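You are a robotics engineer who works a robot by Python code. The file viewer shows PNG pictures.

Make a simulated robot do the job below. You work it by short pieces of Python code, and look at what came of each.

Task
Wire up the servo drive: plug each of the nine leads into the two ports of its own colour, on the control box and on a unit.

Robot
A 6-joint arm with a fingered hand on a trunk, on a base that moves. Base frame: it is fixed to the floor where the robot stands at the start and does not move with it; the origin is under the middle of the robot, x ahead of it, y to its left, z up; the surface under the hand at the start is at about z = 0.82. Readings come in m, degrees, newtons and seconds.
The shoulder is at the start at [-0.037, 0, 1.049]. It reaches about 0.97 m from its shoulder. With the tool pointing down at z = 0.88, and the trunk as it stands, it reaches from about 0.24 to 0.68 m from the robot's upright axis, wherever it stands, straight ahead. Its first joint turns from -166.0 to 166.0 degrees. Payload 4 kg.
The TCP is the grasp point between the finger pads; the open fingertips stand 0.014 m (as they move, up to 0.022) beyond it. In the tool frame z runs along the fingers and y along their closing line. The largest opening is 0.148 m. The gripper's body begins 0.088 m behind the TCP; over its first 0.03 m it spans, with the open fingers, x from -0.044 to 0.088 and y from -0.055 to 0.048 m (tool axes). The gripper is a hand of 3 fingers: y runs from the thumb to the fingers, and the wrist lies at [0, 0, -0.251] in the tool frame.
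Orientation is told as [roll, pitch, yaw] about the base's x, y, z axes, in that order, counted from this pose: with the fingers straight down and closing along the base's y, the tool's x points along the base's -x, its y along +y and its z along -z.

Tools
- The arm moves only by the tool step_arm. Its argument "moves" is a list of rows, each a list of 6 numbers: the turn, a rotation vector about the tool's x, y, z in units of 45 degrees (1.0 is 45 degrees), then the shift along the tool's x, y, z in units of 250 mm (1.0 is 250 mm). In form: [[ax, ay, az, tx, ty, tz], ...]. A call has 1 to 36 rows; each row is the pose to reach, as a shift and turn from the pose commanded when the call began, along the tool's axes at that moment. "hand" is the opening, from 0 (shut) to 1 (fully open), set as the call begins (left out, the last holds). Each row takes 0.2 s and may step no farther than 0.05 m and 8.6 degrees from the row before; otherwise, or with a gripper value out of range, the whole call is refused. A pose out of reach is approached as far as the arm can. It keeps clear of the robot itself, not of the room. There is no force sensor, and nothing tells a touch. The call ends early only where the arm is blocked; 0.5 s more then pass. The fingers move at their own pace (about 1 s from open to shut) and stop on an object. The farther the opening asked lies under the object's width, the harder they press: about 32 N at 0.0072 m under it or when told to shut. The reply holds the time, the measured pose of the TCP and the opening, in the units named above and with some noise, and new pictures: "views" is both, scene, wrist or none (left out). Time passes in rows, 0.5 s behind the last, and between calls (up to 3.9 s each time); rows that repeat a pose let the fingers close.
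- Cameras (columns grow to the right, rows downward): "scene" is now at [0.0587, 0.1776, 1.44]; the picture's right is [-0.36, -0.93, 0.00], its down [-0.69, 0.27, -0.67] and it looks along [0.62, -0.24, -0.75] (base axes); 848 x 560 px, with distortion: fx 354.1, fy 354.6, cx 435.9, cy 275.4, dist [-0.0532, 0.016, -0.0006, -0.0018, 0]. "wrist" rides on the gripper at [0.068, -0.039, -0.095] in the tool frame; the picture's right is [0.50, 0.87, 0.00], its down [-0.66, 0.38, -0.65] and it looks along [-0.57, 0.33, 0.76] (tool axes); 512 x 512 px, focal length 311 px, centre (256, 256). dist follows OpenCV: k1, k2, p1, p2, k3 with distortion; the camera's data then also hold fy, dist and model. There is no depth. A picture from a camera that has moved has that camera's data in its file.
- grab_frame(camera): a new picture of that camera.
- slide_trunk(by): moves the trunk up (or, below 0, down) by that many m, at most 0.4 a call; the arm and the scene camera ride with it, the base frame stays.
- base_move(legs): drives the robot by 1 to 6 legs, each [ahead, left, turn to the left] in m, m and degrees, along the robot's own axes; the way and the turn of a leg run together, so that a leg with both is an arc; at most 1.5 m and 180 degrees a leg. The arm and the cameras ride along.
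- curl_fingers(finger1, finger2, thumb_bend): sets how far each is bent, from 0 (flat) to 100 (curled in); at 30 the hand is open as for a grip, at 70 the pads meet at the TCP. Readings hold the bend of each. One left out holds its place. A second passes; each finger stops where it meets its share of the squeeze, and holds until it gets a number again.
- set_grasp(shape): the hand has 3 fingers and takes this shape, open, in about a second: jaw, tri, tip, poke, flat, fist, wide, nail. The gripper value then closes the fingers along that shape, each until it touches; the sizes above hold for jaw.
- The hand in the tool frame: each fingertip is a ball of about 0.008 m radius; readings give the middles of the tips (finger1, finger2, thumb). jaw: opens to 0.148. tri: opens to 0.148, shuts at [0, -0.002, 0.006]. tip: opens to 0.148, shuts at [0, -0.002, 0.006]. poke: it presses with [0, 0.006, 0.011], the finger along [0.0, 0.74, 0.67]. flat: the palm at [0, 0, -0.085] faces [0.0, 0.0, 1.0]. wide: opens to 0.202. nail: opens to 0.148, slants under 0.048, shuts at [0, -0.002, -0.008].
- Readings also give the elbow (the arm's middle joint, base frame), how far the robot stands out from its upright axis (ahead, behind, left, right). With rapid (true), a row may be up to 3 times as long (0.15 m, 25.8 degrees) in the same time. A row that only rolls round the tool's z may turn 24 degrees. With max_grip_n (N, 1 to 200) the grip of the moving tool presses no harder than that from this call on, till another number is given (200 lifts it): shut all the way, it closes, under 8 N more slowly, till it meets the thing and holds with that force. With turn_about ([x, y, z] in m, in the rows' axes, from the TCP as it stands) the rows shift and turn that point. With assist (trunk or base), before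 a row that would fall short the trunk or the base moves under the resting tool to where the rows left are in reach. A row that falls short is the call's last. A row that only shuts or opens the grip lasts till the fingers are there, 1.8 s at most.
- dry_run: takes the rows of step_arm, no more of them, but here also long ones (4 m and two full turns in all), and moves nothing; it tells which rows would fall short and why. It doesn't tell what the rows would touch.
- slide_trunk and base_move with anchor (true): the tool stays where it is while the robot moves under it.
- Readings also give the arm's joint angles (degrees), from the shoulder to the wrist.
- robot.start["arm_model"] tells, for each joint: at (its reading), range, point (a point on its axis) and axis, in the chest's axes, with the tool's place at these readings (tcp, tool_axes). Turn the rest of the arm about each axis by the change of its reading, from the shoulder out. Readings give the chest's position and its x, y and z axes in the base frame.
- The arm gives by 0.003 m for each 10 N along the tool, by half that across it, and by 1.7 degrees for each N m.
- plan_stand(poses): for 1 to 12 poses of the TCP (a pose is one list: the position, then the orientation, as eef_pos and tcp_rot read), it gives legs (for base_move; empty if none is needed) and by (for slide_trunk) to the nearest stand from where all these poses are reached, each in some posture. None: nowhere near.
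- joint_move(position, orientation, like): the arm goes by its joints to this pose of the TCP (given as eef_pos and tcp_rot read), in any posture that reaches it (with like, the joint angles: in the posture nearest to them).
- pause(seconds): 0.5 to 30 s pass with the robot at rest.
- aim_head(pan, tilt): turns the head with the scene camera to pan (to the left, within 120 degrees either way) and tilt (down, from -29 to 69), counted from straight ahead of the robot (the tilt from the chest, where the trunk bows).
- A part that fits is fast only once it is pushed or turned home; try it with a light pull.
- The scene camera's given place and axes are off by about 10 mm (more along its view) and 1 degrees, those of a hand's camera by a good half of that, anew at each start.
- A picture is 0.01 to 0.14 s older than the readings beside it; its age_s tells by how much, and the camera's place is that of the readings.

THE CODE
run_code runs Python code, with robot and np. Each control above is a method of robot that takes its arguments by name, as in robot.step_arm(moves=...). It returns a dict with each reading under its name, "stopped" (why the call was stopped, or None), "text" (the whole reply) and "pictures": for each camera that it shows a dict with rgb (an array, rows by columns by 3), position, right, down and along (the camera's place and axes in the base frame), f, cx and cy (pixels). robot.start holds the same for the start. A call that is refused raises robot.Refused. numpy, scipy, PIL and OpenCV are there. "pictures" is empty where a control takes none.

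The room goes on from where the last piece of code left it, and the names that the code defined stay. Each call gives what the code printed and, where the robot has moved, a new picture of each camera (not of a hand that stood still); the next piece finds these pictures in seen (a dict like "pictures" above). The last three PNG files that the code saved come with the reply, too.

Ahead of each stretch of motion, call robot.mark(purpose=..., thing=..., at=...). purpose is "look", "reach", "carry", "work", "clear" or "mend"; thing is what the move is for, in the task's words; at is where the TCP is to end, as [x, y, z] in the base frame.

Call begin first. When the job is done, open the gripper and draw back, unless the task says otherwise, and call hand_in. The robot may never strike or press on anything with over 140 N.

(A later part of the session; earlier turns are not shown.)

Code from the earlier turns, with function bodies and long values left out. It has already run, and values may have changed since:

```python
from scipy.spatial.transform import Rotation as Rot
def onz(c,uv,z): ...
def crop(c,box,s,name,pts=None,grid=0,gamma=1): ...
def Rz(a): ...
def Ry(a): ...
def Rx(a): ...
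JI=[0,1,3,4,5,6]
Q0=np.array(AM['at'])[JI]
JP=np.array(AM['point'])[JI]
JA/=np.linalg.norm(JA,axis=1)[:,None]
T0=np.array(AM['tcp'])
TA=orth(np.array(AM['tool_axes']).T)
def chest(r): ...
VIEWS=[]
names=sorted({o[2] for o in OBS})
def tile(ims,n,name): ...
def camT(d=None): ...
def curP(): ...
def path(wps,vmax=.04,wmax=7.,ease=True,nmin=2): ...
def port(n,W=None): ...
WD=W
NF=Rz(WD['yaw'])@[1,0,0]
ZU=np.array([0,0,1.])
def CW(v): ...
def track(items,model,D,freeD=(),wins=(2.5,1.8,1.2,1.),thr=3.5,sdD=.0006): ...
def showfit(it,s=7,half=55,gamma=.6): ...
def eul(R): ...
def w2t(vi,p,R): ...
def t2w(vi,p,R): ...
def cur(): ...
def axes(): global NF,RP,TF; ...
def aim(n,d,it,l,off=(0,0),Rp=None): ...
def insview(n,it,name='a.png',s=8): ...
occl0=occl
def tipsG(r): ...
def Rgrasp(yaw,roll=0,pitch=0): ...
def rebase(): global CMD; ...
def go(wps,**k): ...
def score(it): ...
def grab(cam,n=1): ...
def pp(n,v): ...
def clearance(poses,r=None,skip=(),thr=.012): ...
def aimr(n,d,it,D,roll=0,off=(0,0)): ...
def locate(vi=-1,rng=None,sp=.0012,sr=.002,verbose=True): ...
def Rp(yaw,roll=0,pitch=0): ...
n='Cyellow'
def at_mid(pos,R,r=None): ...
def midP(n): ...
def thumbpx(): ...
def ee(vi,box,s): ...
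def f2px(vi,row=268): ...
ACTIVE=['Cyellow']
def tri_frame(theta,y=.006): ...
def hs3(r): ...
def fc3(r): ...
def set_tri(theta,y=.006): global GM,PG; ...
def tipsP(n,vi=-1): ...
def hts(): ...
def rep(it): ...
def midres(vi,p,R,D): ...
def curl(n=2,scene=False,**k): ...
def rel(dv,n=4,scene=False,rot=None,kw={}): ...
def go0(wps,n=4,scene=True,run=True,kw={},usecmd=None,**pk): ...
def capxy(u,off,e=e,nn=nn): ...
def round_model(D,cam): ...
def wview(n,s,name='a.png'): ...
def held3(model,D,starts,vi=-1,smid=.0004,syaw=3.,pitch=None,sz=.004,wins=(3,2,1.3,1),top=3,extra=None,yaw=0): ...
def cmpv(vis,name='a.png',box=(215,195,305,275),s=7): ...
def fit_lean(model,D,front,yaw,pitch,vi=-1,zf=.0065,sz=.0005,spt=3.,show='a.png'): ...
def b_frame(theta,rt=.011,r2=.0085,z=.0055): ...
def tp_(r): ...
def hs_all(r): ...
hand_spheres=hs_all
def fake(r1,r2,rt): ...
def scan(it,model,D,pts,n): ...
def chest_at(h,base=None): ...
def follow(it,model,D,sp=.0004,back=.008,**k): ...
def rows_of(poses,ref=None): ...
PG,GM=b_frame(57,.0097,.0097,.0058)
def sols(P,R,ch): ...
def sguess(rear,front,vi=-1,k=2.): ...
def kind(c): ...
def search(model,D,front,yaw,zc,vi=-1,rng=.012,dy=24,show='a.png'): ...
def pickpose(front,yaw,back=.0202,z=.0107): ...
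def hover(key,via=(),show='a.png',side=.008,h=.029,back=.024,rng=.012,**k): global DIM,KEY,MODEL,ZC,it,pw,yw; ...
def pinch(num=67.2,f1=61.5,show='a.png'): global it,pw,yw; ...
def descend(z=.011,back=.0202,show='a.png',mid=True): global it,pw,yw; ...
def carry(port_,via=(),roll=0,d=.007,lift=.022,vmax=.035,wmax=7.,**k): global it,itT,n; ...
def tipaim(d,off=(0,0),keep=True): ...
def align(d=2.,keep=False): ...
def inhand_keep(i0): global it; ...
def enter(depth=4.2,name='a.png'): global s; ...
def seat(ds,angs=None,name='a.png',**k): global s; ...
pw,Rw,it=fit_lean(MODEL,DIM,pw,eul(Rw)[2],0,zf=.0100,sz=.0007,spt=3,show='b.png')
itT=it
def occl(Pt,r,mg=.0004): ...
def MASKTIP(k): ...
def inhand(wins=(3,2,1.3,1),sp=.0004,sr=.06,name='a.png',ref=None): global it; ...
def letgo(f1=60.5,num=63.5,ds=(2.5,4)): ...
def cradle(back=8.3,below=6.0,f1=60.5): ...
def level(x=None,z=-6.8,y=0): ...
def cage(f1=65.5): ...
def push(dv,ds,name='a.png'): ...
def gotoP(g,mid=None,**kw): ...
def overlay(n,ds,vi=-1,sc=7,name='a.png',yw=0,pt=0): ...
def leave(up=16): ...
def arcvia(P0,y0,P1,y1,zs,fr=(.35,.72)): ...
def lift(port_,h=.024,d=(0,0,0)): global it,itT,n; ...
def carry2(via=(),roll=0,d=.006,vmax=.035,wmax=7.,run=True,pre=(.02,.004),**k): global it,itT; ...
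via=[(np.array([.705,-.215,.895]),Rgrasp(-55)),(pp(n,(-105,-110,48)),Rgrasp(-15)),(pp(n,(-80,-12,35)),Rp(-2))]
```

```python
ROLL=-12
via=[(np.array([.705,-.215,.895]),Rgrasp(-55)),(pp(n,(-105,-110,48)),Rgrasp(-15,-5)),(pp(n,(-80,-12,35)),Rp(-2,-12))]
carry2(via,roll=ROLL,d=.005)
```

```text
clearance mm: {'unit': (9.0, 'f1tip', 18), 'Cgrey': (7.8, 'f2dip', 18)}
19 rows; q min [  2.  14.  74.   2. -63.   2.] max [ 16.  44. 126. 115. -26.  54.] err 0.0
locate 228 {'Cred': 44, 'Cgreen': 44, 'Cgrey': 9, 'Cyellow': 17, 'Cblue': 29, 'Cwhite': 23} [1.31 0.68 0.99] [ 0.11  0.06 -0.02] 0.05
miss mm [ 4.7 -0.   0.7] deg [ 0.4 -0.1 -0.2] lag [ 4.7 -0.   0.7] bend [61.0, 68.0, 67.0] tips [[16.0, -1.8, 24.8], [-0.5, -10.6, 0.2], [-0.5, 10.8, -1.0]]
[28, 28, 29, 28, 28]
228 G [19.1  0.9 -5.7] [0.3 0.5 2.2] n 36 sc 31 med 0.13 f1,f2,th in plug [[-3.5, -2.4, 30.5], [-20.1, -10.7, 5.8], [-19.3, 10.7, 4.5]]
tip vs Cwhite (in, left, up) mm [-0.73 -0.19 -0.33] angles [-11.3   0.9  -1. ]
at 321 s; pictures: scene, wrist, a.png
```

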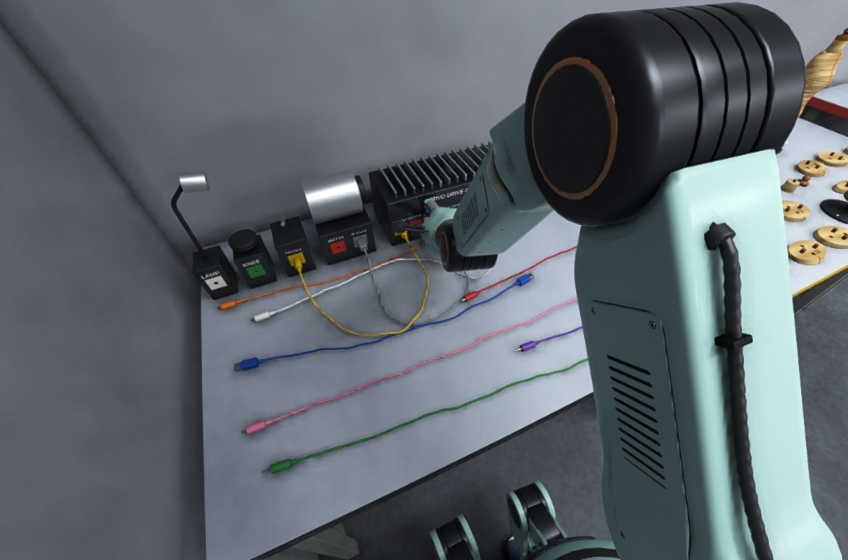

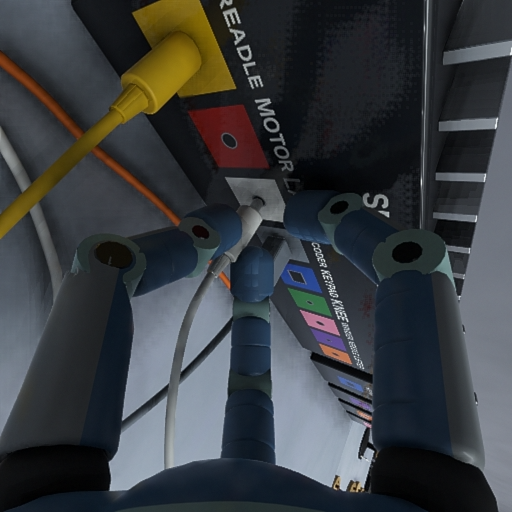

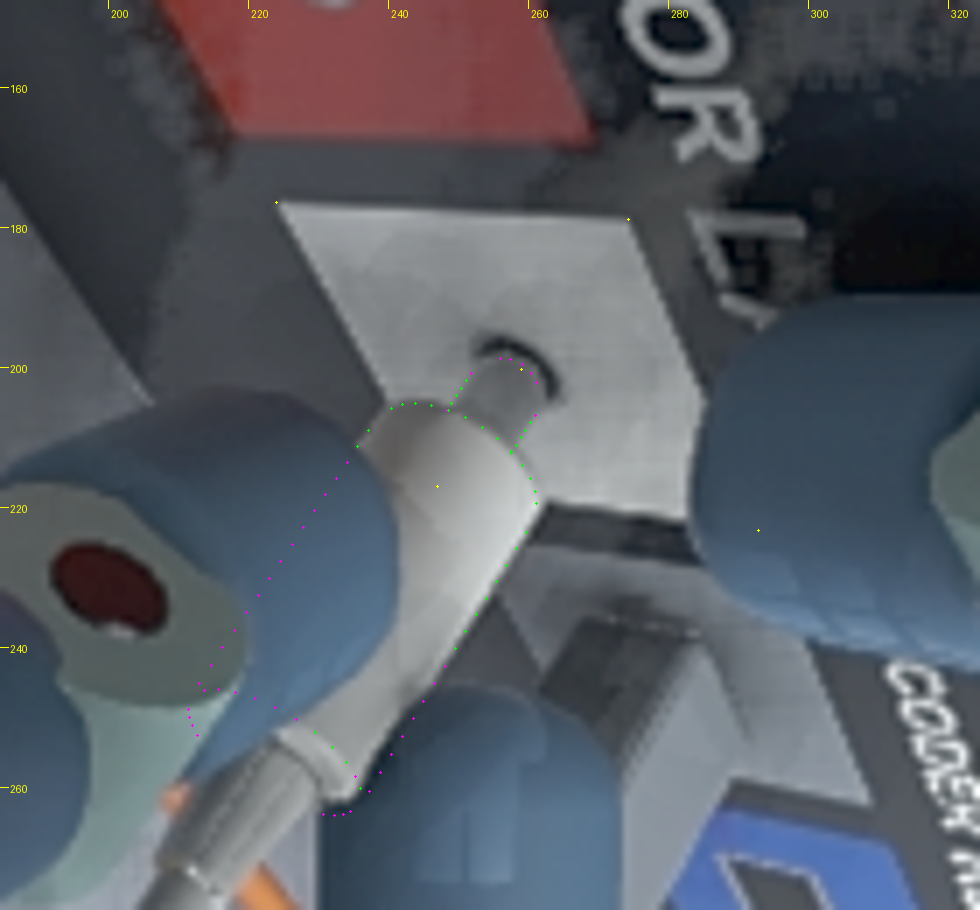

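```python
rebase();robot.mark(purpose='work',thing='white lead plug',at=[float(x) for x in pp(n,(-24,0,4))])
enter(3.9)
```

```text
(still moving for 1 frames)
locate 229 {'Cred': 44, 'Cgreen': 44, 'Cgrey': 15, 'Cyellow': 22, 'Cblue': 29, 'Cwhite': 23} [0.77 0.64 0.42] [ 0.1   0.1  -0.04] 0.06
moved [3.7  0.31 0.28] asked [4.63 0.19 0.33] lag [-0.9  0.1 -0.1] tips [[16.0, -1.8, 24.8], [-1.6, -9.1, -1.0], [-1.4, 10.4, -0.1]]
if rigid [ 3.   0.1 -0.1] [-11.3   0.9  -1. ]
score 22 med 0.22 depth -1.2 ang [-11.6   5.   -7.5] rear [-35.9   4.7   3.1] hole [-0.  -0.1]
score 12 med 0.09 depth 3.2 ang [-11.4   1.5  -3.6] rear [-31.8   2.    0.8] hole [-0. -0.]
tips [[-8.6, 4.0, 30.5], [-26.9, -7.5, 6.6], [-25.6, 11.8, 3.7]]
229 G [15.   1.5 -4.9] [-0.   5.8 -3.3] n 30 sc 22 med 0.22 f1,f2,th in plug [[-1.8, -3.2, 29.6], [-16.2, -11.5, 2.2], [-17.2, 8.0, 3.0]]
at 322 s; pictures: scene, wrist, a.png
```

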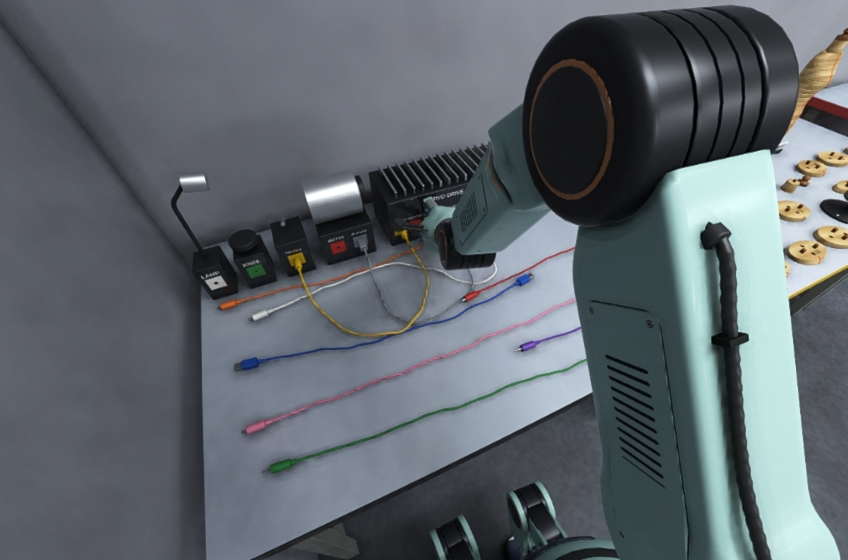

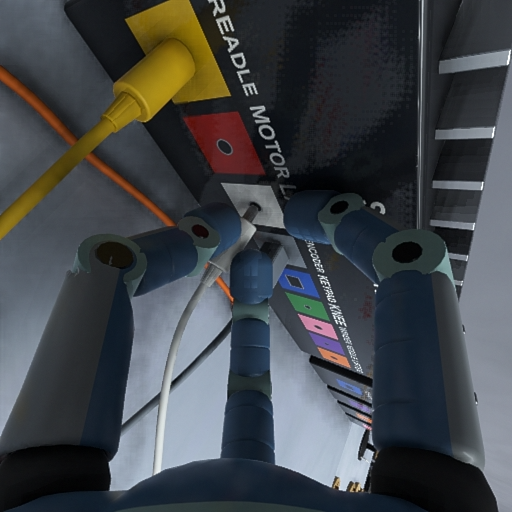

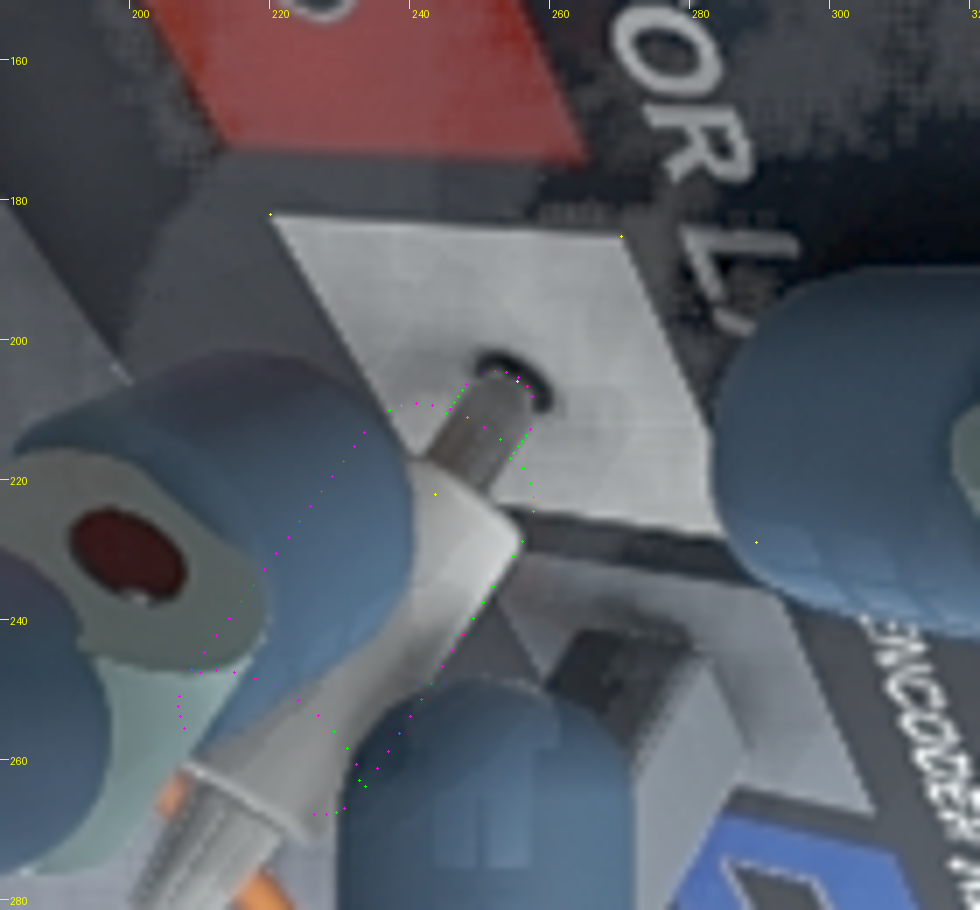

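```python
def freefit(vi=-1,pts=(0,-10,-18,-26),yws=(0,-8,8),tips=((0,0,-1),(0,1,-1),(.8,0,-.5)),sx=.0005,name='a.png',nshow=4):
    vi%=len(VIEWS);B=[]
    for tp in tips:
      for pt in pts:
        for yw_ in yws:
            Q=RP@Rz(yw_)@Ry(pt);t0=pp(n,tp);p,R=w2t(vi,t0-Q[:,0]*DIM['l'],Q)
            def pr(p,R,t0=t0,R0_=R):
                pw_,Rw_=t2w(vi,p,R);e=(pw_+Rw_[:,0]*DIM['l']-t0)@RP
                return np.r_[e/[sx,.002,.002],Rot.from_matrix(R0_.T@R).as_rotvec()/[.02,.25,.25]]
            i=dict(vi=vi,p=p,R=R,prior=pr);track([i],MODEL,DIM,wins=(3,2,1.3,1));i['sc']=score(i);B.append(i)
    B.sort(key=lambda i:-i['sc'])
    for b in B[:nshow]:
        pw_,Rw_=t2w(vi,b['p'],b['R']);b['pw'],b['Rw']=pw_,Rw_;b['rear']=(pw_-Rw_[:,0]*DIM['L']-port(n))@RP*1000;b['tip']=(pw_+Rw_[:,0]*DIM['l']-port(n))@RP*1000;b['depth']=b['tip'][0]
        print('sc %.0f med %.2f'%(b['sc'],np.median(abs(b['e']))),'tip',b['tip'].round(1),'ang',eul(RP.T@Rw_),'rear',b['rear'].round(1))
    rep(B[0]);print('tips',tipsP(n,vi).tolist())
    if name: insview(n,B[0],name,s=7)
    return B[0]
b=freefit()
v=VIEWS[-1];w=grab('wrist',16);crop(w,(195,185,285,285),10,'b.png',gamma=.55,grid=10)
```

```text
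sc 29 med 0.18 tip [ 0.3 -0.2  0. ] ang [ -2.  -18.1  16.4] rear [-31.7  -9.6 -10.9]
sc 26 med 0.16 tip [ 0.2  0.8 -1. ] ang [ -1.9 -16.2  16.6] rear [-32.1  -8.8 -10.8]
sc 24 med 0.25 tip [0.1 0.5 1.5] ang [ -4.5 -25.7  14.5] rear [-30.6  -7.5 -13.7]
sc 24 med 0.30 tip [ 0.5 -0.3  0.7] ang [ -2.2 -25.   14. ] rear [-30.3  -8.  -14.2]
229 G [17.4 -1.4 -9. ] [  9.7 -21.6  15.4] n 36 sc 29 med 0.18 f1,f2,th in plug [[11.1, 5.4, 31.5], [-16.0, 0.2, 15.1], [-10.6, 18.5, 10.8]]
tips [[-8.6, 4.0, 30.5], [-26.9, -7.5, 6.6], [-25.6, 11.8, 3.7]]
at 322 s; pictures: a.png, b.png
```

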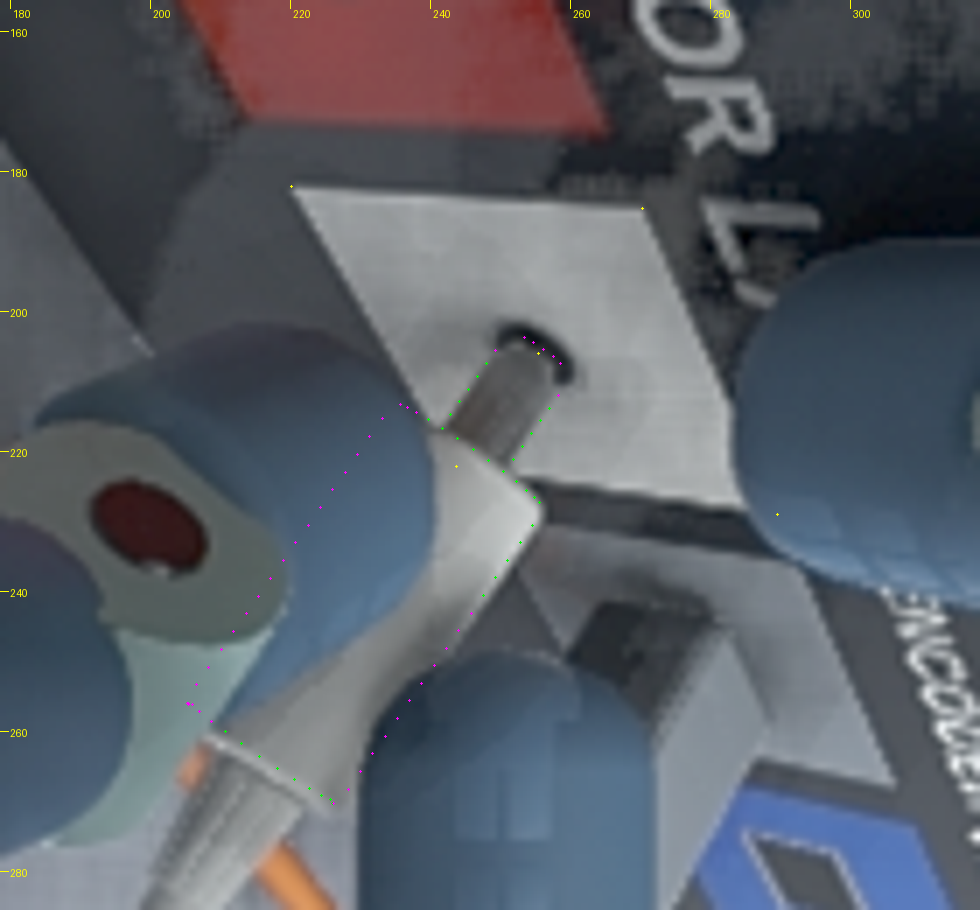

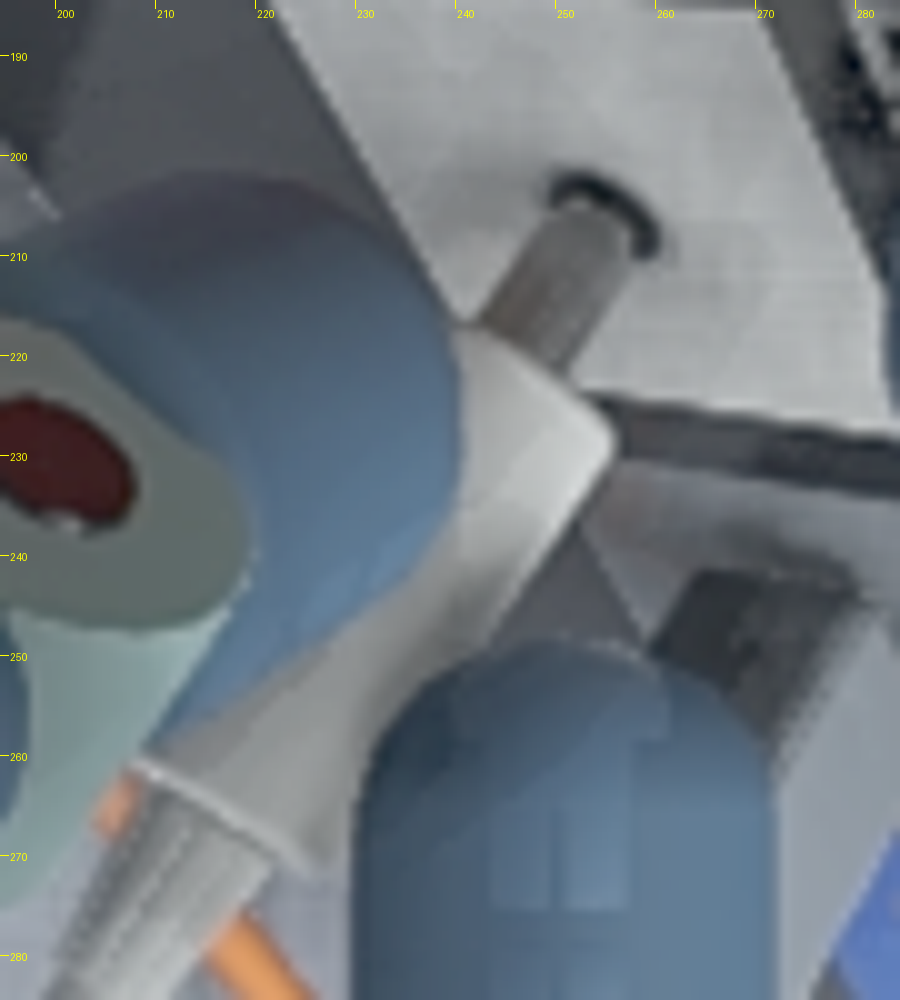

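```python
s=b
def rho(num): return 8+1.75*(70-num)
def fk(f1,f2,th): return fake(rho(f1),rho(f2),rho(th))
def plugdist(X,front,ax,L=26.4,R=6.5,cab=25):
    q=X-front;t=q@ax;rr=np.linalg.norm(q-np.outer(t,ax),axis=1)
    body=np.hypot(np.maximum(0,rr-R),np.maximum(0,np.maximum(t,-L-t)))
    tb=np.clip(-L-t,0,12);boot=np.hypot(np.maximum(0,rr-(4.2-1.5*tb/12)),np.maximum(0,np.maximum(t+L,-L-12-t)))
    cb=np.hypot(np.maximum(0,rr-2.2),np.maximum(0,np.maximum(t+L+12,-L-12-cab-t)))
    return np.minimum(np.minimum(body,boot),cb)
def nbdist(X,y):
    q=X-[0,y,0];xs=np.linspace(-38,-130,60);u=np.clip((-xs-38)/85,0,1);C=np.c_[xs,0*xs,-42*u*u*(3-2*u)]
    return np.minimum(plugdist(q,np.zeros(3),np.array([1.,0,0]),R=7,cab=0),np.linalg.norm(q[:,None]-C[None],axis=2).min(1)-2.2)
def chk(poses,r,nb=()):
    C,rad,nm=hand_spheres(r);fr=(s['pw']-port(n))@RP*1000;ax=RP.T@s['Rw'][:,0]
    for P,R in poses:
        X=(P+(C-PG)@R.T-port(n))@RP*1000;d=plugdist(X,fr,ax)-rad*1000;o=[]
        for f in('f1','f2','th'):
            j=min((i for i in range(len(nm)) if nm[i][:2]==f),key=lambda i:d[i]);o.append('%s %.1f'%(nm[j],d[j]))
        for y in nb:
            e=nbdist(X,y)-rad*1000;j=np.argmin(e);o.append('| nb%d %s %.1f'%(y,nm[j],e[j]))
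        print(((P-port(n))@RP*1000).round(1),*o)
print(tipsG(fk(61.5,67.2,67.2)),tipsG(fk(61.5,65,69)))
C,rad,nm=hand_spheres(fk(61.5,66,64));print([(nm[i],((C[i]-PG)@GM.T*1000).round(0).tolist(),round(rad[i]*1000,1)) for i in range(len(nm)) if nm[i][:2]=='f2'])
W=[((-25.6,1.6,5.5),-12),((-33,-2,5.5),-15),((-42,-8,0),-20),((-43,-12,-9),-22),((-41,-13,-16.5),-22)]
ps=path([(pp(n,g),Rp(0,ro)) for g,ro in W[1:]],vmax=.006)
print(((curP()[0]-port(n))@RP*1000).round(1));chk([curP()]+ps,fk(61.5,66,64),nb=(-35,70))
```

```text
[[ 15.3  -0.   23.1]
 [ -0.7 -11.2  -1.5]
 [ -0.7  11.2  -1.5]] [[ 15.3  -0.   23.1]
 [ -1.8 -14.5  -3.1]
 [  0.2   8.4  -0.1]]
[('f2tip', [-1.0, -13.0, -2.0], np.float64(8.0)), ('f2dist', [-11.0, -20.0, -1.0], np.float64(9.2)), ('f2dip', [-21.0, -28.0, 0.0], np.float64(10.2)), ('f2mid', [-35.0, -34.0, 5.0], np.float64(9.8)), ('f2pip', [-49.0, -41.0, 10.0], np.float64(12.0)), ('f2prox', [-70.0, -37.0, 25.0], np.float64(12.0))]
[-24.8   1.6   5.8]
[-24.8   1.6   5.8] f1tip 18.2 f2tip 0.8 thtip 9.7 | nb-35 f2dip 4.0 | nb70 thpip 13.7
[-26.1   1.1   5.8] f1tip 18.1 f2tip 1.3 thtip 9.7 | nb-35 f2dip 4.0 | nb70 thpip 14.7
[-29.8  -0.4   5.7] f1tip 18.1 f2tip 2.7 thtip 9.4 | nb-35 f2dip 4.0 | nb70 thpip 17.8
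[-35.   -3.1   5.1] f1tip 18.4 f2tip 4.6 thtip 8.4 | nb-35 f2dist 4.5 | nb70 thpip 21.9
[-39.7  -5.8   2.8] f1tip 17.4 f2tip 6.2 thtip 6.9 | nb-35 f2dist 2.4 | nb70 thpip 24.0
[-42.3  -8.9  -1.4] f1tip 13.9 f2tip 7.1 thtip 5.6 | nb-35 f2dist -1.3 | nb70 thpip 25.4
[-42.9 -11.4  -6.7] f1tip 8.8 f2tip 5.0 thtip 4.3 | nb-35 f2dist -6.0 | nb70 thpip 26.1
[-42.5 -12.6 -12.2] f1tip 3.3 f2tip 3.1 thtip 4.9 | nb-35 f2dist -7.7 | nb70 thpip 26.0
[-41.4 -13.  -15.4] f1tip -0.1 f2tip 2.6 thtip 6.2 | nb-35 f2dip -7.9 | nb70 thpip 25.9
[-41.  -13.  -16.5] f1tip -1.2 f2tip 2.5 thtip 6.8 | nb-35 f2dip -8.4 | nb70 thpip 25.8
at 322 s; pictures: none, as the robot has not moved
```

```python
robot.mark(purpose='mend',thing='white lead plug',at=[float(x) for x in pp(n,(-41,-13,-16))])
curl(finger1=59.5,finger2=66,thumb_bend=64.5,n=8)
s=freefit(pts=(-14,-20,-26),yws=(10,17),tips=((0.3,0,0),(1.2,0,0)),sx=.001)
```

```text
locate 230 {'Cred': 44, 'Cgreen': 44, 'Cgrey': 22, 'Cyellow': 22, 'Cblue': 29, 'Cwhite': 30} [ 0.18  0.5  -0.23] [ 0.11  0.03 -0.01] 0.07
bend [59.0, 66.0, 64.0] tips [[19.1, 0.2, 29.2], [-1.2, -13.5, -1.8], [-2.5, 16.8, -3.6]] lag [-1.8  0.2 -0.2]
sc 19 med 0.20 tip [ 1.3  0.8 -0. ] ang [ -4.3 -28.6  26.2] rear [-26.3 -12.9 -16.8]
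sc 18 med 0.21 tip [ 1.4  1.3 -0.1] ang [ -1.8 -22.5  22. ] rear [-28.7 -10.9 -13.5]
sc 16 med 0.18 tip [1.3 0.1 0. ] ang [ -5.3 -35.4  20.3] rear [-25.5  -9.8 -20.3]
sc 16 med 0.23 tip [-0.3 -1.1 -0.8] ang [  1.9 -16.5  10.8] rear [-33.3  -7.4 -10.7]
230 G [ 20.3  -1.1 -10.4] [  8.  -33.7  23. ] n 30 sc 19 med 0.2 f1,f2,th in plug [[21.5, 6.3, 32.7], [-15.7, -0.1, 21.0], [-7.9, 27.0, 9.8]]
tips [[-6.3, 6.7, 34.3], [-27.6, -11.9, 6.7], [-27.3, 17.5, -1.2]]
at 324 s; pictures: scene, wrist, a.png
```

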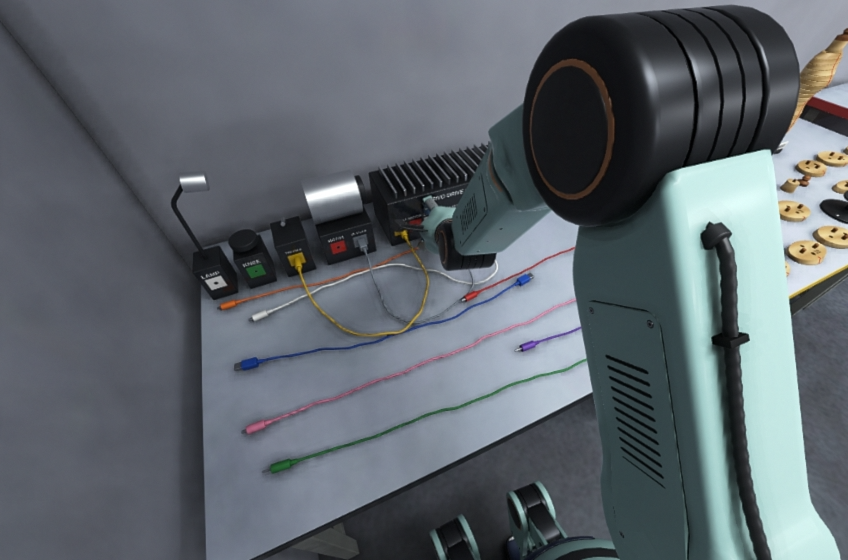

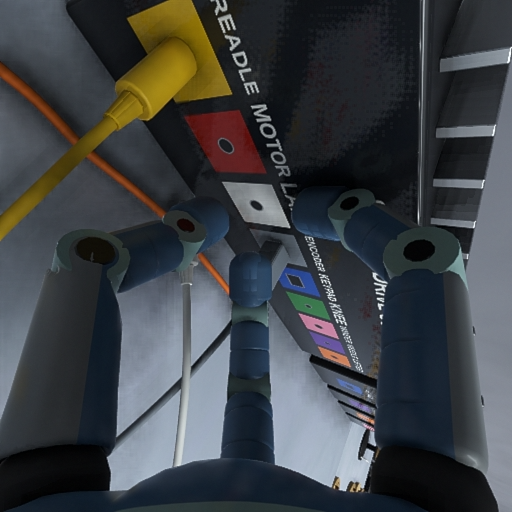

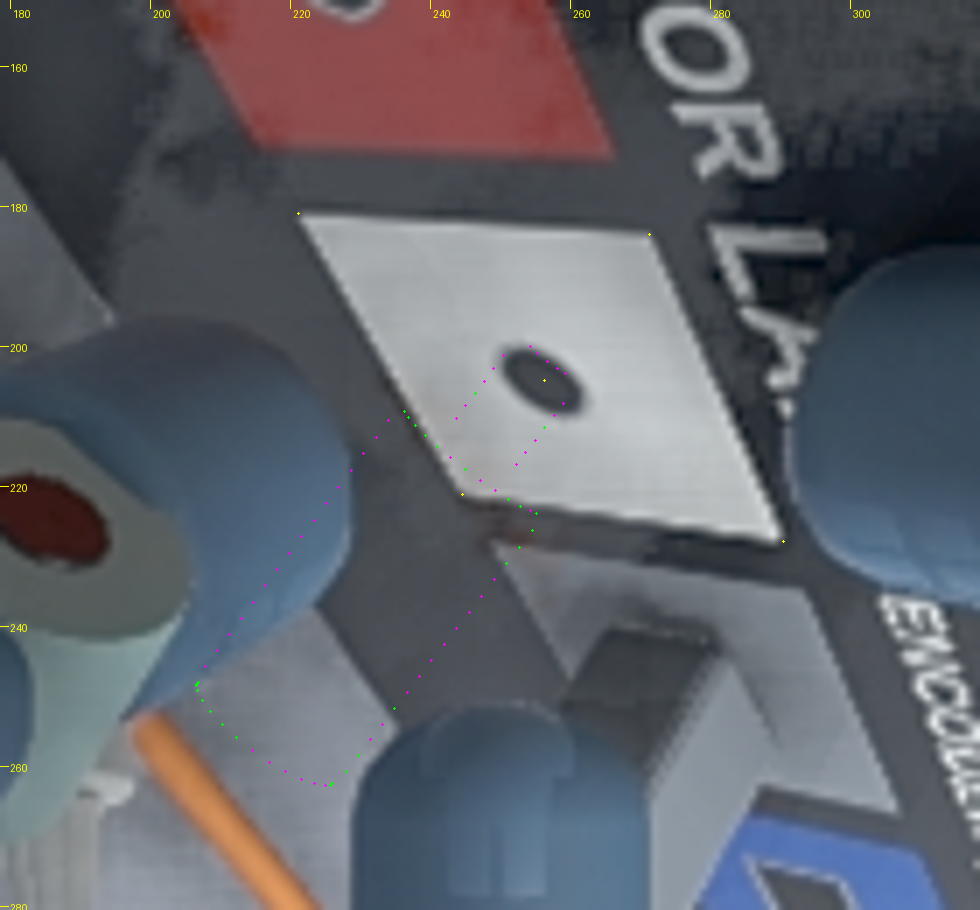

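```python
c=CW(VIEWS[-1]);w=grab('wrist',12)
crop(w,(140,170,260,330),6,'a.png',gamma=.55,grid=10)
U=np.array([[190,263],[187,284],[186,330],[186,375],[180,450]]);X=onz(c,U,WD['zt']+.0065);print(((X-port(n))@RP*1000).round(0))
X=onz(c,np.array([[198,254],[228,290],[160,212],[5,70]]),WD['zt']+.0022);print('orange',((X-port(n))@RP*1000).round(0))
sc_=grab('scene',8);crop(sc_,(350,190,530,340),6,'b.png',gamma=.7,grid=20)
```

```text
[[ -31.  -20.  -39.]
 [ -41.  -28.  -39.]
 [ -61.  -48.  -39.]
 [ -82.  -70.  -39.]
 [-122. -104.  -39.]]
orange [[-21. -26. -43.]
 [-22. -68. -43.]
 [-23.  12. -43.]
 [-32.  89. -43.]]
at 324 s; pictures: a.png, b.png
```

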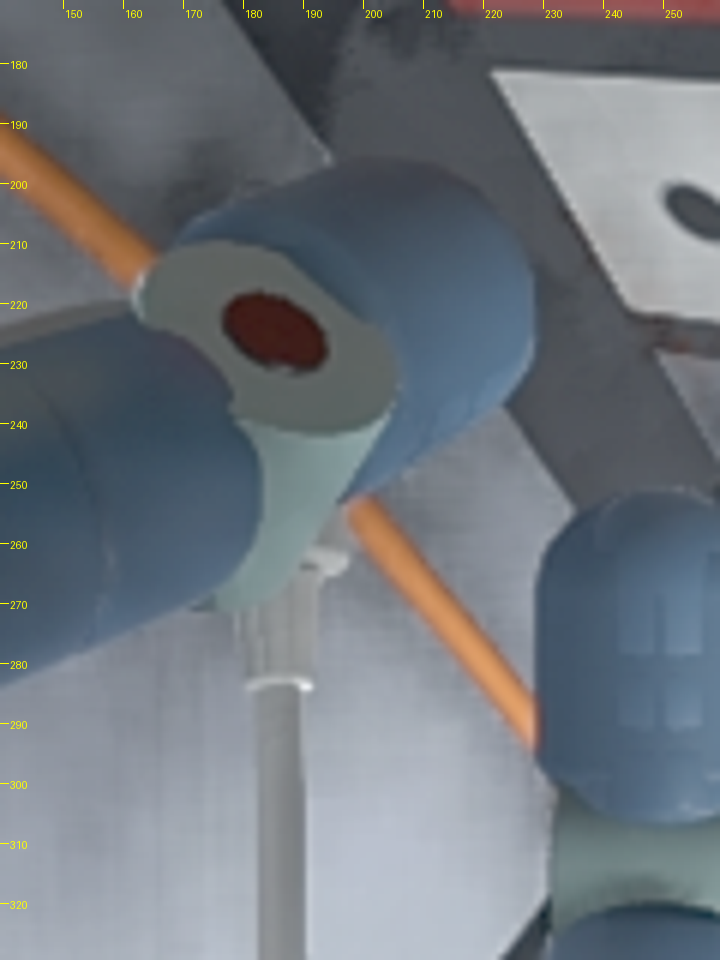

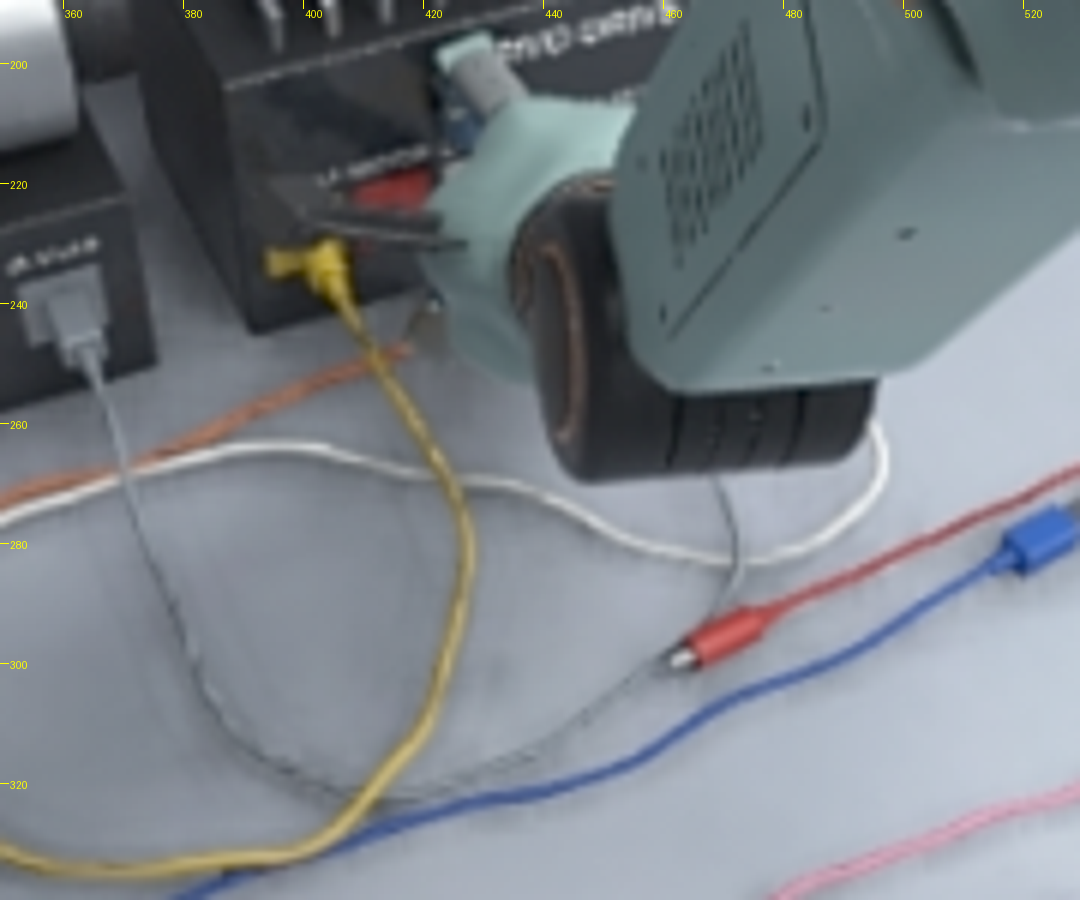

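```python
ct=camT();print('cam in G',((ct['position']-PG)@GM.T*1000).round(0))
c=CW(VIEWS[-1]);o=(c['position']-port(n))@RP*1000;print('cam',o.round(0))
for u in[(190,263),(187,284)]:
    for z in(-39,-34,-29,-24):
        print(u,z,((onz(c,np.array([u]),WD['z']+z/1000)-port(n))@RP*1000).round(0))
# visibility of guessed plug from candidate poses
fr=np.array([-11,-4,-37.]);ax=np.array([.88,.42,-.2]);ax/=np.linalg.norm(ax)
pts=np.array([fr+ax*t+d for t in np.linspace(-26,8,8) for d in([0,0,5],[0,0,-5],[2,-5,0],[-2,5,0])]);Wp=np.array([pp(n,p) for p in pts])
for g in[(-42,-3,-2),(-45,5,-5),(-45,8,-12),(-40,0,-10),(-35,0,-8),(-35,-5,-5),(-50,0,0),(-36,6,-12),(-45,-8,0)]:
  for ro in(-12,0):
    R=Rp(10,ro);P=pp(n,g);T=(Wp-(P-R@PG))@R
    print(g,ro,'hidden %.2f'%occl0(T,VIEWS[-1]['r'],.001).mean(),end=' ; ')
  print()
```

```text
cam in G [-64.  73. 102.]
cam [-84.  97.  91.]
(190, 263) -39 [[-31. -21. -39.]]
(190, 263) -34 [[-33. -16. -34.]]
(190, 263) -29 [[-35. -12. -29.]]
(190, 263) -24 [[-37.  -7. -24.]]
(187, 284) -39 [[-41. -28. -39.]]
(187, 284) -34 [[-42. -23. -34.]]
(187, 284) -29 [[-44. -18. -29.]]
(187, 284) -24 [[-46. -14. -24.]]
(-42, -3, -2) -12 hidden 0.62 ; (-42, -3, -2) 0 hidden 0.31 ; 
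(-45, 5, -5) -12 hidden 0.28 ; (-45, 5, -5) 0 hidden 0.16 ; 
(-45, 8, -12) -12 hidden 0.16 ; (-45, 8, -12) 0 hidden 0.38 ; 
(-40, 0, -10) -12 hidden 0.28 ; (-40, 0, -10) 0 hidden 0.22 ; 
(-35, 0, -8) -12 hidden 0.56 ; (-35, 0, -8) 0 hidden 0.28 ; 
(-35, -5, -5) -12 hidden 0.72 ; (-35, -5, -5) 0 hidden 0.53 ; 
(-50, 0, 0) -12 hidden 0.50 ; (-50, 0, 0) 0 hidden 0.22 ; 
(-36, 6, -12) -12 hidden 0.25 ; (-36, 6, -12) 0 hidden 0.25 ; 
(-45, -8, 0) -12 hidden 0.56 ; (-45, -8, 0) 0 hidden 0.53 ;
at 324 s; pictures: none, as the robot has not moved
```

```python
robot.mark(purpose='mend',thing='white lead plug',at=[float(x) for x in pp(n,(-30,-10,-30))])
rebase();v=go([(pp(n,(-36,4,4)),Rp(4,-8)),(pp(n,(-44,6,-3)),Rp(8,-3))],vmax=.012,n=10,scene=False,usecmd=False)
crop(v['w'],(130,120,290,330),5,'a.png',gamma=.55,grid=10)
```

```text
clearance mm: {'unit': (0.1, 'f1tip', 0), 'Cgrey': (3.6, 'f2dip', 0)}
Traceback (most recent call last):
  File "code194", line 24, in go0
    poses=path(wps,**pk);Q,e=joints(poses)
                             ~~~~~~^^^^^^^
  File "code11", line 39, in joints
    q,e=ik(P-R@PG,R,ch,q);out.append(q);em=max(em,e)
        ~~^^^^^^^^^^^^^^^
  File "code5", line 19, in ik
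    s=least_squares(f,np.clip(q0,JR[:,0]+.1,JR[:,1]-.1),bounds=(JR[:,0],JR[:,1]),x_scale=50,xtol=1e-9)
  File "code5", line 18, in f
    a,B=fk(q,ch);return np.r_[a-p,.25*Rot.from_matrix(B@R.T).as_rotvec()]
        ~~^^^^^^
TypeError: fk() missing 1 required positional argument: 'th'
at 324 s; pictures: none, as the robot has not moved
```

```python
import linecache
hand3=lambda f1,f2,th: fake(rho(f1),rho(f2),rho(th))
L=linecache.getlines('code5');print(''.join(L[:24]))
# check for other shadowed names
import re
defs={}
for k in range(1,200):
    for i,l in enumerate(linecache.getlines('code%d'%k)):
        m=re.match(r'def (\w+)\(',l)
        if m: defs.setdefault(m.group(1),[]).append(k)
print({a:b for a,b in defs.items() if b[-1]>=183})
```

```text
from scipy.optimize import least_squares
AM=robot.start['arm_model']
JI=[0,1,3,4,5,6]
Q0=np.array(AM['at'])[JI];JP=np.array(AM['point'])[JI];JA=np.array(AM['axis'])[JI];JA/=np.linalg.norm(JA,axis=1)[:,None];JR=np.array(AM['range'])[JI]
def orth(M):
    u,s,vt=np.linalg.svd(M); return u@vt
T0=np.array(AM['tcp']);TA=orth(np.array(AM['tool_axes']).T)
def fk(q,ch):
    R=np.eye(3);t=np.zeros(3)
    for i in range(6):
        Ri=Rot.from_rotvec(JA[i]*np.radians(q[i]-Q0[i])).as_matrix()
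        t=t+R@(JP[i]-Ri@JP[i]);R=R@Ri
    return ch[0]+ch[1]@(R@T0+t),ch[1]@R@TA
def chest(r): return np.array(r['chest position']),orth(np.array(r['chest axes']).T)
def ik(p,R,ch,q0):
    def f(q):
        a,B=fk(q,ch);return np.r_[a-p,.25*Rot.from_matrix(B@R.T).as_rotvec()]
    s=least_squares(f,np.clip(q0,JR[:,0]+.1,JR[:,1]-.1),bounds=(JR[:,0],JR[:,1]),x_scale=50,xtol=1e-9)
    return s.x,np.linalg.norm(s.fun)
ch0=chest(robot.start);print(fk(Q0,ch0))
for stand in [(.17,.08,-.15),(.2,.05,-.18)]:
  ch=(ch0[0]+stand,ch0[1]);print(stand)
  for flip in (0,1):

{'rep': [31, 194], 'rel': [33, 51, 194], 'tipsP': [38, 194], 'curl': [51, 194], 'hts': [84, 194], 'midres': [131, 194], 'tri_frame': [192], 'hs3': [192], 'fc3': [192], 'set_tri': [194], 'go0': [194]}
at 324 s; pictures: none, as the robot has not moved
```

```python
exec(''.join(L[7:13]))
defs={}
for k in range(1,260):
    for i,l in enumerate(linecache.getlines('code%d'%k)):
        m=re.match(r'def (\w+)\(',l)
        if m: defs.setdefault(m.group(1),[]).append(k)
print({a:defs.get(a) for a in 'overlay leave arcvia lift carry2 freefit rho fk plugdist nbdist chk'.split()})
print(sorted(defs))
# globals that helper functions read and that I may have overwritten
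import types
used={}
for nm_,f_ in list(globals().items()):
    if isinstance(f_,types.FunctionType):
        def names(co):
            S=set(co.co_names)
            for c_ in co.co_consts:
                if isinstance(c_,types.CodeType): S|=names(c_)
            return S
        for x in names(f_.__code__):
            if x in('L','W','C','T','U','X','P','R','b','c','o','v','w','f','y','g','k','m','ax','fr','pts','rad','nm','ps','ct','lv','via','Pt','Wp','gg','ro','roll','sc_','rho','lift','chk','overlay','u','z','i','l','defs'): used.setdefault(x,[]).append(nm_)
print(used)
```

```text
{'overlay': [15], 'leave': None, 'arcvia': None, 'lift': None, 'carry2': None, 'freefit': None, 'rho': None, 'fk': [5], 'plugdist': [69], 'nbdist': None, 'chk': None}
['CS', 'CW', 'Kd', 'R2rpy', 'Rc', 'Rgrasp', 'Rp', 'Rx', 'Ry', 'Rz', 'add', 'aim', 'aimr', 'at_mid', 'at_tip', 'autoframe', 'axes', 'b_frame', 'boxlines', 'brief', 'bundle', 'c5', 'cal', 'camT', 'capxy', 'chest', 'chest_at', 'clearance', 'cmpv', 'crop', 'cur', 'curP', 'curl', 'darkspot', 'descend', 'detect', 'drawfit', 'edge_res', 'ee', 'enh', 'err', 'eul', 'f', 'f2px', 'face', 'faceimg', 'fake', 'fc3', 'find_edges', 'finger_caps', 'finger_pts', 'fit_f', 'fit_hand', 'fit_lean', 'fit_table', 'fit_table_ms', 'fit_usb', 'fk', 'flat', 'follow', 'fromG', 'give', 'go', 'go0', 'grab', 'grasp_pose', 'guess', 'h2', 'hand_spheres', 'held', 'held3', 'holeview', 'hoverpose', 'hs3', 'hs_all', 'hts', 'ik', 'inG', 'inhole', 'insview', 'iscol', 'joints', 'jp', 'lag', 'locate', 'locate2', 'midP', 'midprior', 'midres', 'occl', 'onplane', 'onx', 'onz', 'orth', 'overlay', 'patch', 'path', 'pj', 'plate_pts', 'plugdist', 'plugtop', 'pnp', 'port', 'port_edges', 'pose_for', 'pp', 'proj', 'quiet', 'ray', 'rebase', 'rect', 'rel', 'rep', 'res', 'resall',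 'retrack', 'rollnow', 'round_model', 'rows_of', 'rpy2R', 's2', 's4', 's5', 's7', 'scan', 'score', 'seat', 'seat2', 'seatfit', 'seg', 'set_frame', 'set_tri', 'setcamz', 'shift', 'show', 'show_plug', 'showfit', 'snap', 'sphere_outline', 'step', 't2w', 'thumbpx', 'tile', 'tilepix', 'tipsG', 'tipsP', 'toG', 'tool_of', 'toolpose', 'top', 'toward', 'tp_', 'track', 'trackW', 'tri', 'tri_frame', 'unpack', 'usb_lines', 'usb_model', 'usb_pts', 'w2t', 'w3', 'wview']
{'T': ['Rc', 'ray', 'R2rpy', 'chest', 'ik', 'cal', 'camT', 'toolpose', 'rows_of', 'overlay', 'setcamz', 'show_plug', 'tipsG', 'fit_f', 'resall', 'inG', 'pose_for', 'locate', 'bundle', 'occl', 'tool_of', 'track', 'fromG', 'w2t', 'aim', 'err', 'retrack', 'rel', 'tipsP', 'seat', 'give', 'step', 'lag', 'clearance', 'go0', 'fit_table', 'fit_hand', 'fn', 'hts', 'seat2', 'trackW', 'held', 'rollnow', 'toward', 'seatfit', 'pr', 'held3', 'scan', 'chest_at', 'search', 'inhand', 'align', 'enter', 'letgo', 'cradle', 'level', 'freefit', 'chk'], 'overlay': ['show_plug'], 'ct': ['jp', 'capxy'], 'rho': ['hand3']}
at 324 s; pictures: none, as the robot has not moved
```

```python
rebase();v=go([(pp(n,(-36,4,4)),Rp(4,-8)),(pp(n,(-44,6,-3)),Rp(8,-3))],vmax=.012,n=10,scene=False,usecmd=False)
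crop(v['w'],(130,120,290,330),5,'a.png',gamma=.55,grid=10)
```

```text
clearance mm: {'unit': (0.1, 'f1tip', 0), 'Cgrey': (3.6, 'f2dip', 0)}
Traceback (most recent call last):
  File "code194", line 24, in go0
    poses=path(wps,**pk);Q,e=joints(poses)
                             ~~~~~~^^^^^^^
  File "code11", line 39, in joints
    q,e=ik(P-R@PG,R,ch,q);out.append(q);em=max(em,e)
        ~~^^^^^^^^^^^^^^^
  File "code5", line 19, in ik
    s=least_squares(f,np.clip(q0,JR[:,0]+.1,JR[:,1]-.1),bounds=(JR[:,0],JR[:,1]),x_scale=50,xtol=1e-9)
  File "code5", line 18, in f
    a,B=fk(q,ch);return np.r_[a-p,.25*Rot.from_matrix(B@R.T).as_rotvec()]
    ^^^
TypeError: cannot unpack non-iterable NoneType object
at 324 s; pictures: none, as the robot has not moved
```

```python
def fk(q,ch):
    R=np.eye(3);t=np.zeros(3)
    for i in range(6):
        Ri=Rot.from_rotvec(JA[i]*np.radians(q[i]-Q0[i])).as_matrix()
        t=t+R@(JP[i]-Ri@JP[i]);R=R@Ri
    return ch[0]+ch[1]@(R@T0+t),ch[1]@R@TA
r=VIEWS[-1]['r'];print(T0,fk(np.array(r['joint angles'])[JI],chest(r))[0],cur()[0])
assert np.linalg.norm(fk(np.array(r['joint angles'])[JI],chest(r))[0]-cur()[0])<.012
rebase();v=go([(pp(n,(-36,4,4)),Rp(4,-8)),(pp(n,(-44,6,-3)),Rp(8,-3))],vmax=.012,n=10,scene=False,usecmd=False)
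crop(v['w'],(130,120,290,330),5,'a.png',gamma=.55,grid=10)
```

```text
[0.4357 0.0925 0.1941] [0.792  0.0338 0.8793] [0.7938 0.0343 0.8789]
clearance mm: {'unit': (0.1, 'f1tip', 0), 'Cgrey': (3.6, 'f2dip', 0)}
5 rows; q min [  3.  24. 115. -33. -32.  44.] max [ 10.  25. 116.   6. -28.  76.] err 0.0
locate 231 {'Cred': 44, 'Cgreen': 35, 'Cgrey': 14, 'Cyellow': 29, 'Cblue': 32, 'Cwhite': 16} [ 0.49  1.01 -0.16] [ 0.08  0.01 -0.01] 0.05
miss mm [ 0.4  1.4 -0.5] deg [-0.1 -0.1 -0. ] lag [ 0.4  1.4 -0.5] bend [59.0, 66.0, 64.0] tips [[19.1, 0.2, 29.2], [-1.2, -13.5, -1.8], [-2.5, 16.8, -3.6]]
at 325 s; pictures: scene, wrist, a.png
```

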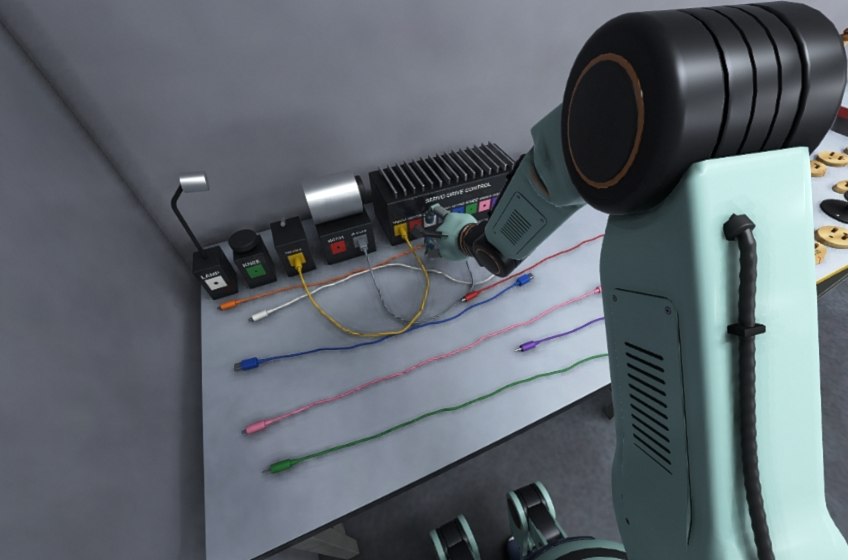

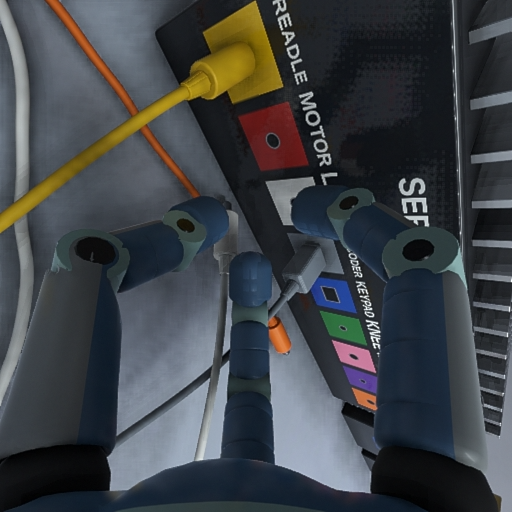

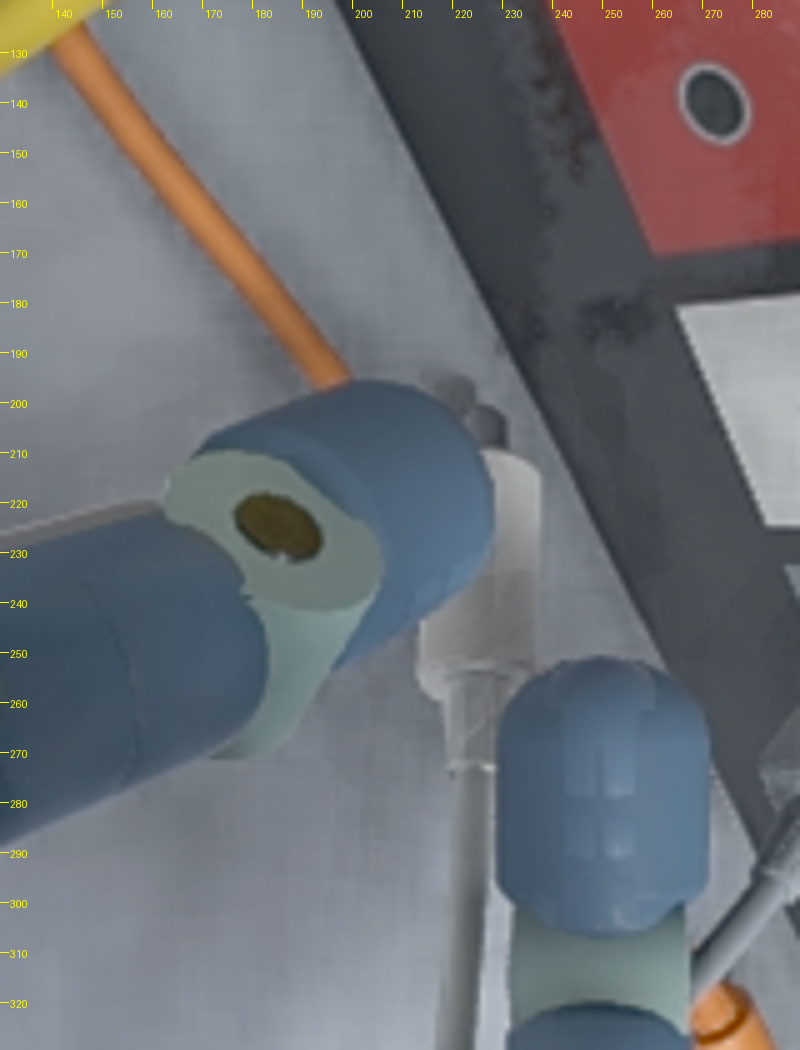

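```python
def tri2(obs):
    A=np.zeros((3,3));b_=np.zeros(3);R_=[]
    for vi,u in obs:
        c=CW(VIEWS[vi]);o=c['position'];d=onz(c,np.array([u],float),WD['zt'])[0]-o;d/=np.linalg.norm(d);M=np.eye(3)-np.outer(d,d);A+=M;b_+=M@o;R_.append((o,M))
    X=np.linalg.solve(A,b_);return X,[round(np.linalg.norm(M@(X-o))*1000,2) for o,M in R_]
X,e=tri2([(230,(186,284)),(231,(223.7,273.5))]);print('boot end',((X-port(n))@RP*1000).round(1),e)
c=CW(VIEWS[-1]);fr=onz(c,np.array([[226.5,214.]]),WD['zt']+.0075)[0];print(((fr-port(n))@RP*1000).round(1))
out=[]
for pt,zf in[(5,.009),(12,.008),(18,.0075)]:
    fr=onz(c,np.array([[226.5,214.]]),WD['zt']+zf)[0]
    pw_,Rw_,i_=fit_lean(MODEL,DIM,fr[:2],32,pt,zf=zf,sz=.001,spt=5,show=None);out.append(i_)
    print(' front',((pw_-port(n))@RP*1000).round(1),'rear',((pw_-Rw_[:,0]*.0264-port(n))@RP*1000).round(1),'bootend',((pw_-Rw_[:,0]*.0384-port(n))@RP*1000).round(1),eul(RP.T@Rw_))
tile([showfit(i_,s=6,half=50) for i_ in out],3,'a.png')
```

```text
boot end [-47.1 -10.7 -21.9] [np.float64(0.31), np.float64(0.31)]
[-15.5   4.3 -37.6]
[28, 26, 22, 21, 21, 35, 25] [0.8056 0.0366 0.8291] [ 0.2 14.8 38.6] 0.3
 front [-16.    4.9 -36.9] rear [-36.7 -10.  -30.2] bootend [-46.1 -16.9 -27.1] [ 0.2 14.8 35.9]
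[37, 38, 25, 34, 36, 37, 21] [0.806  0.0354 0.8282] [ 0.1 19.7 32.6] 0.26
 front [-15.6   3.7 -37.9] rear [-37.2  -8.7 -29. ] bootend [-47.  -14.3 -24.9] [ 0.1 19.7 30. ]
[38, 38, 30, 38, 38, 38, 37] [0.8061 0.0352 0.828 ] [ 0.2 19.8 32.6] 0.27
 front [-15.5   3.6 -38.1] rear [-37.   -8.8 -29.2] bootend [-46.8 -14.4 -25.1] [ 0.2 19.8 29.9]
at 325 s; pictures: a.png
```

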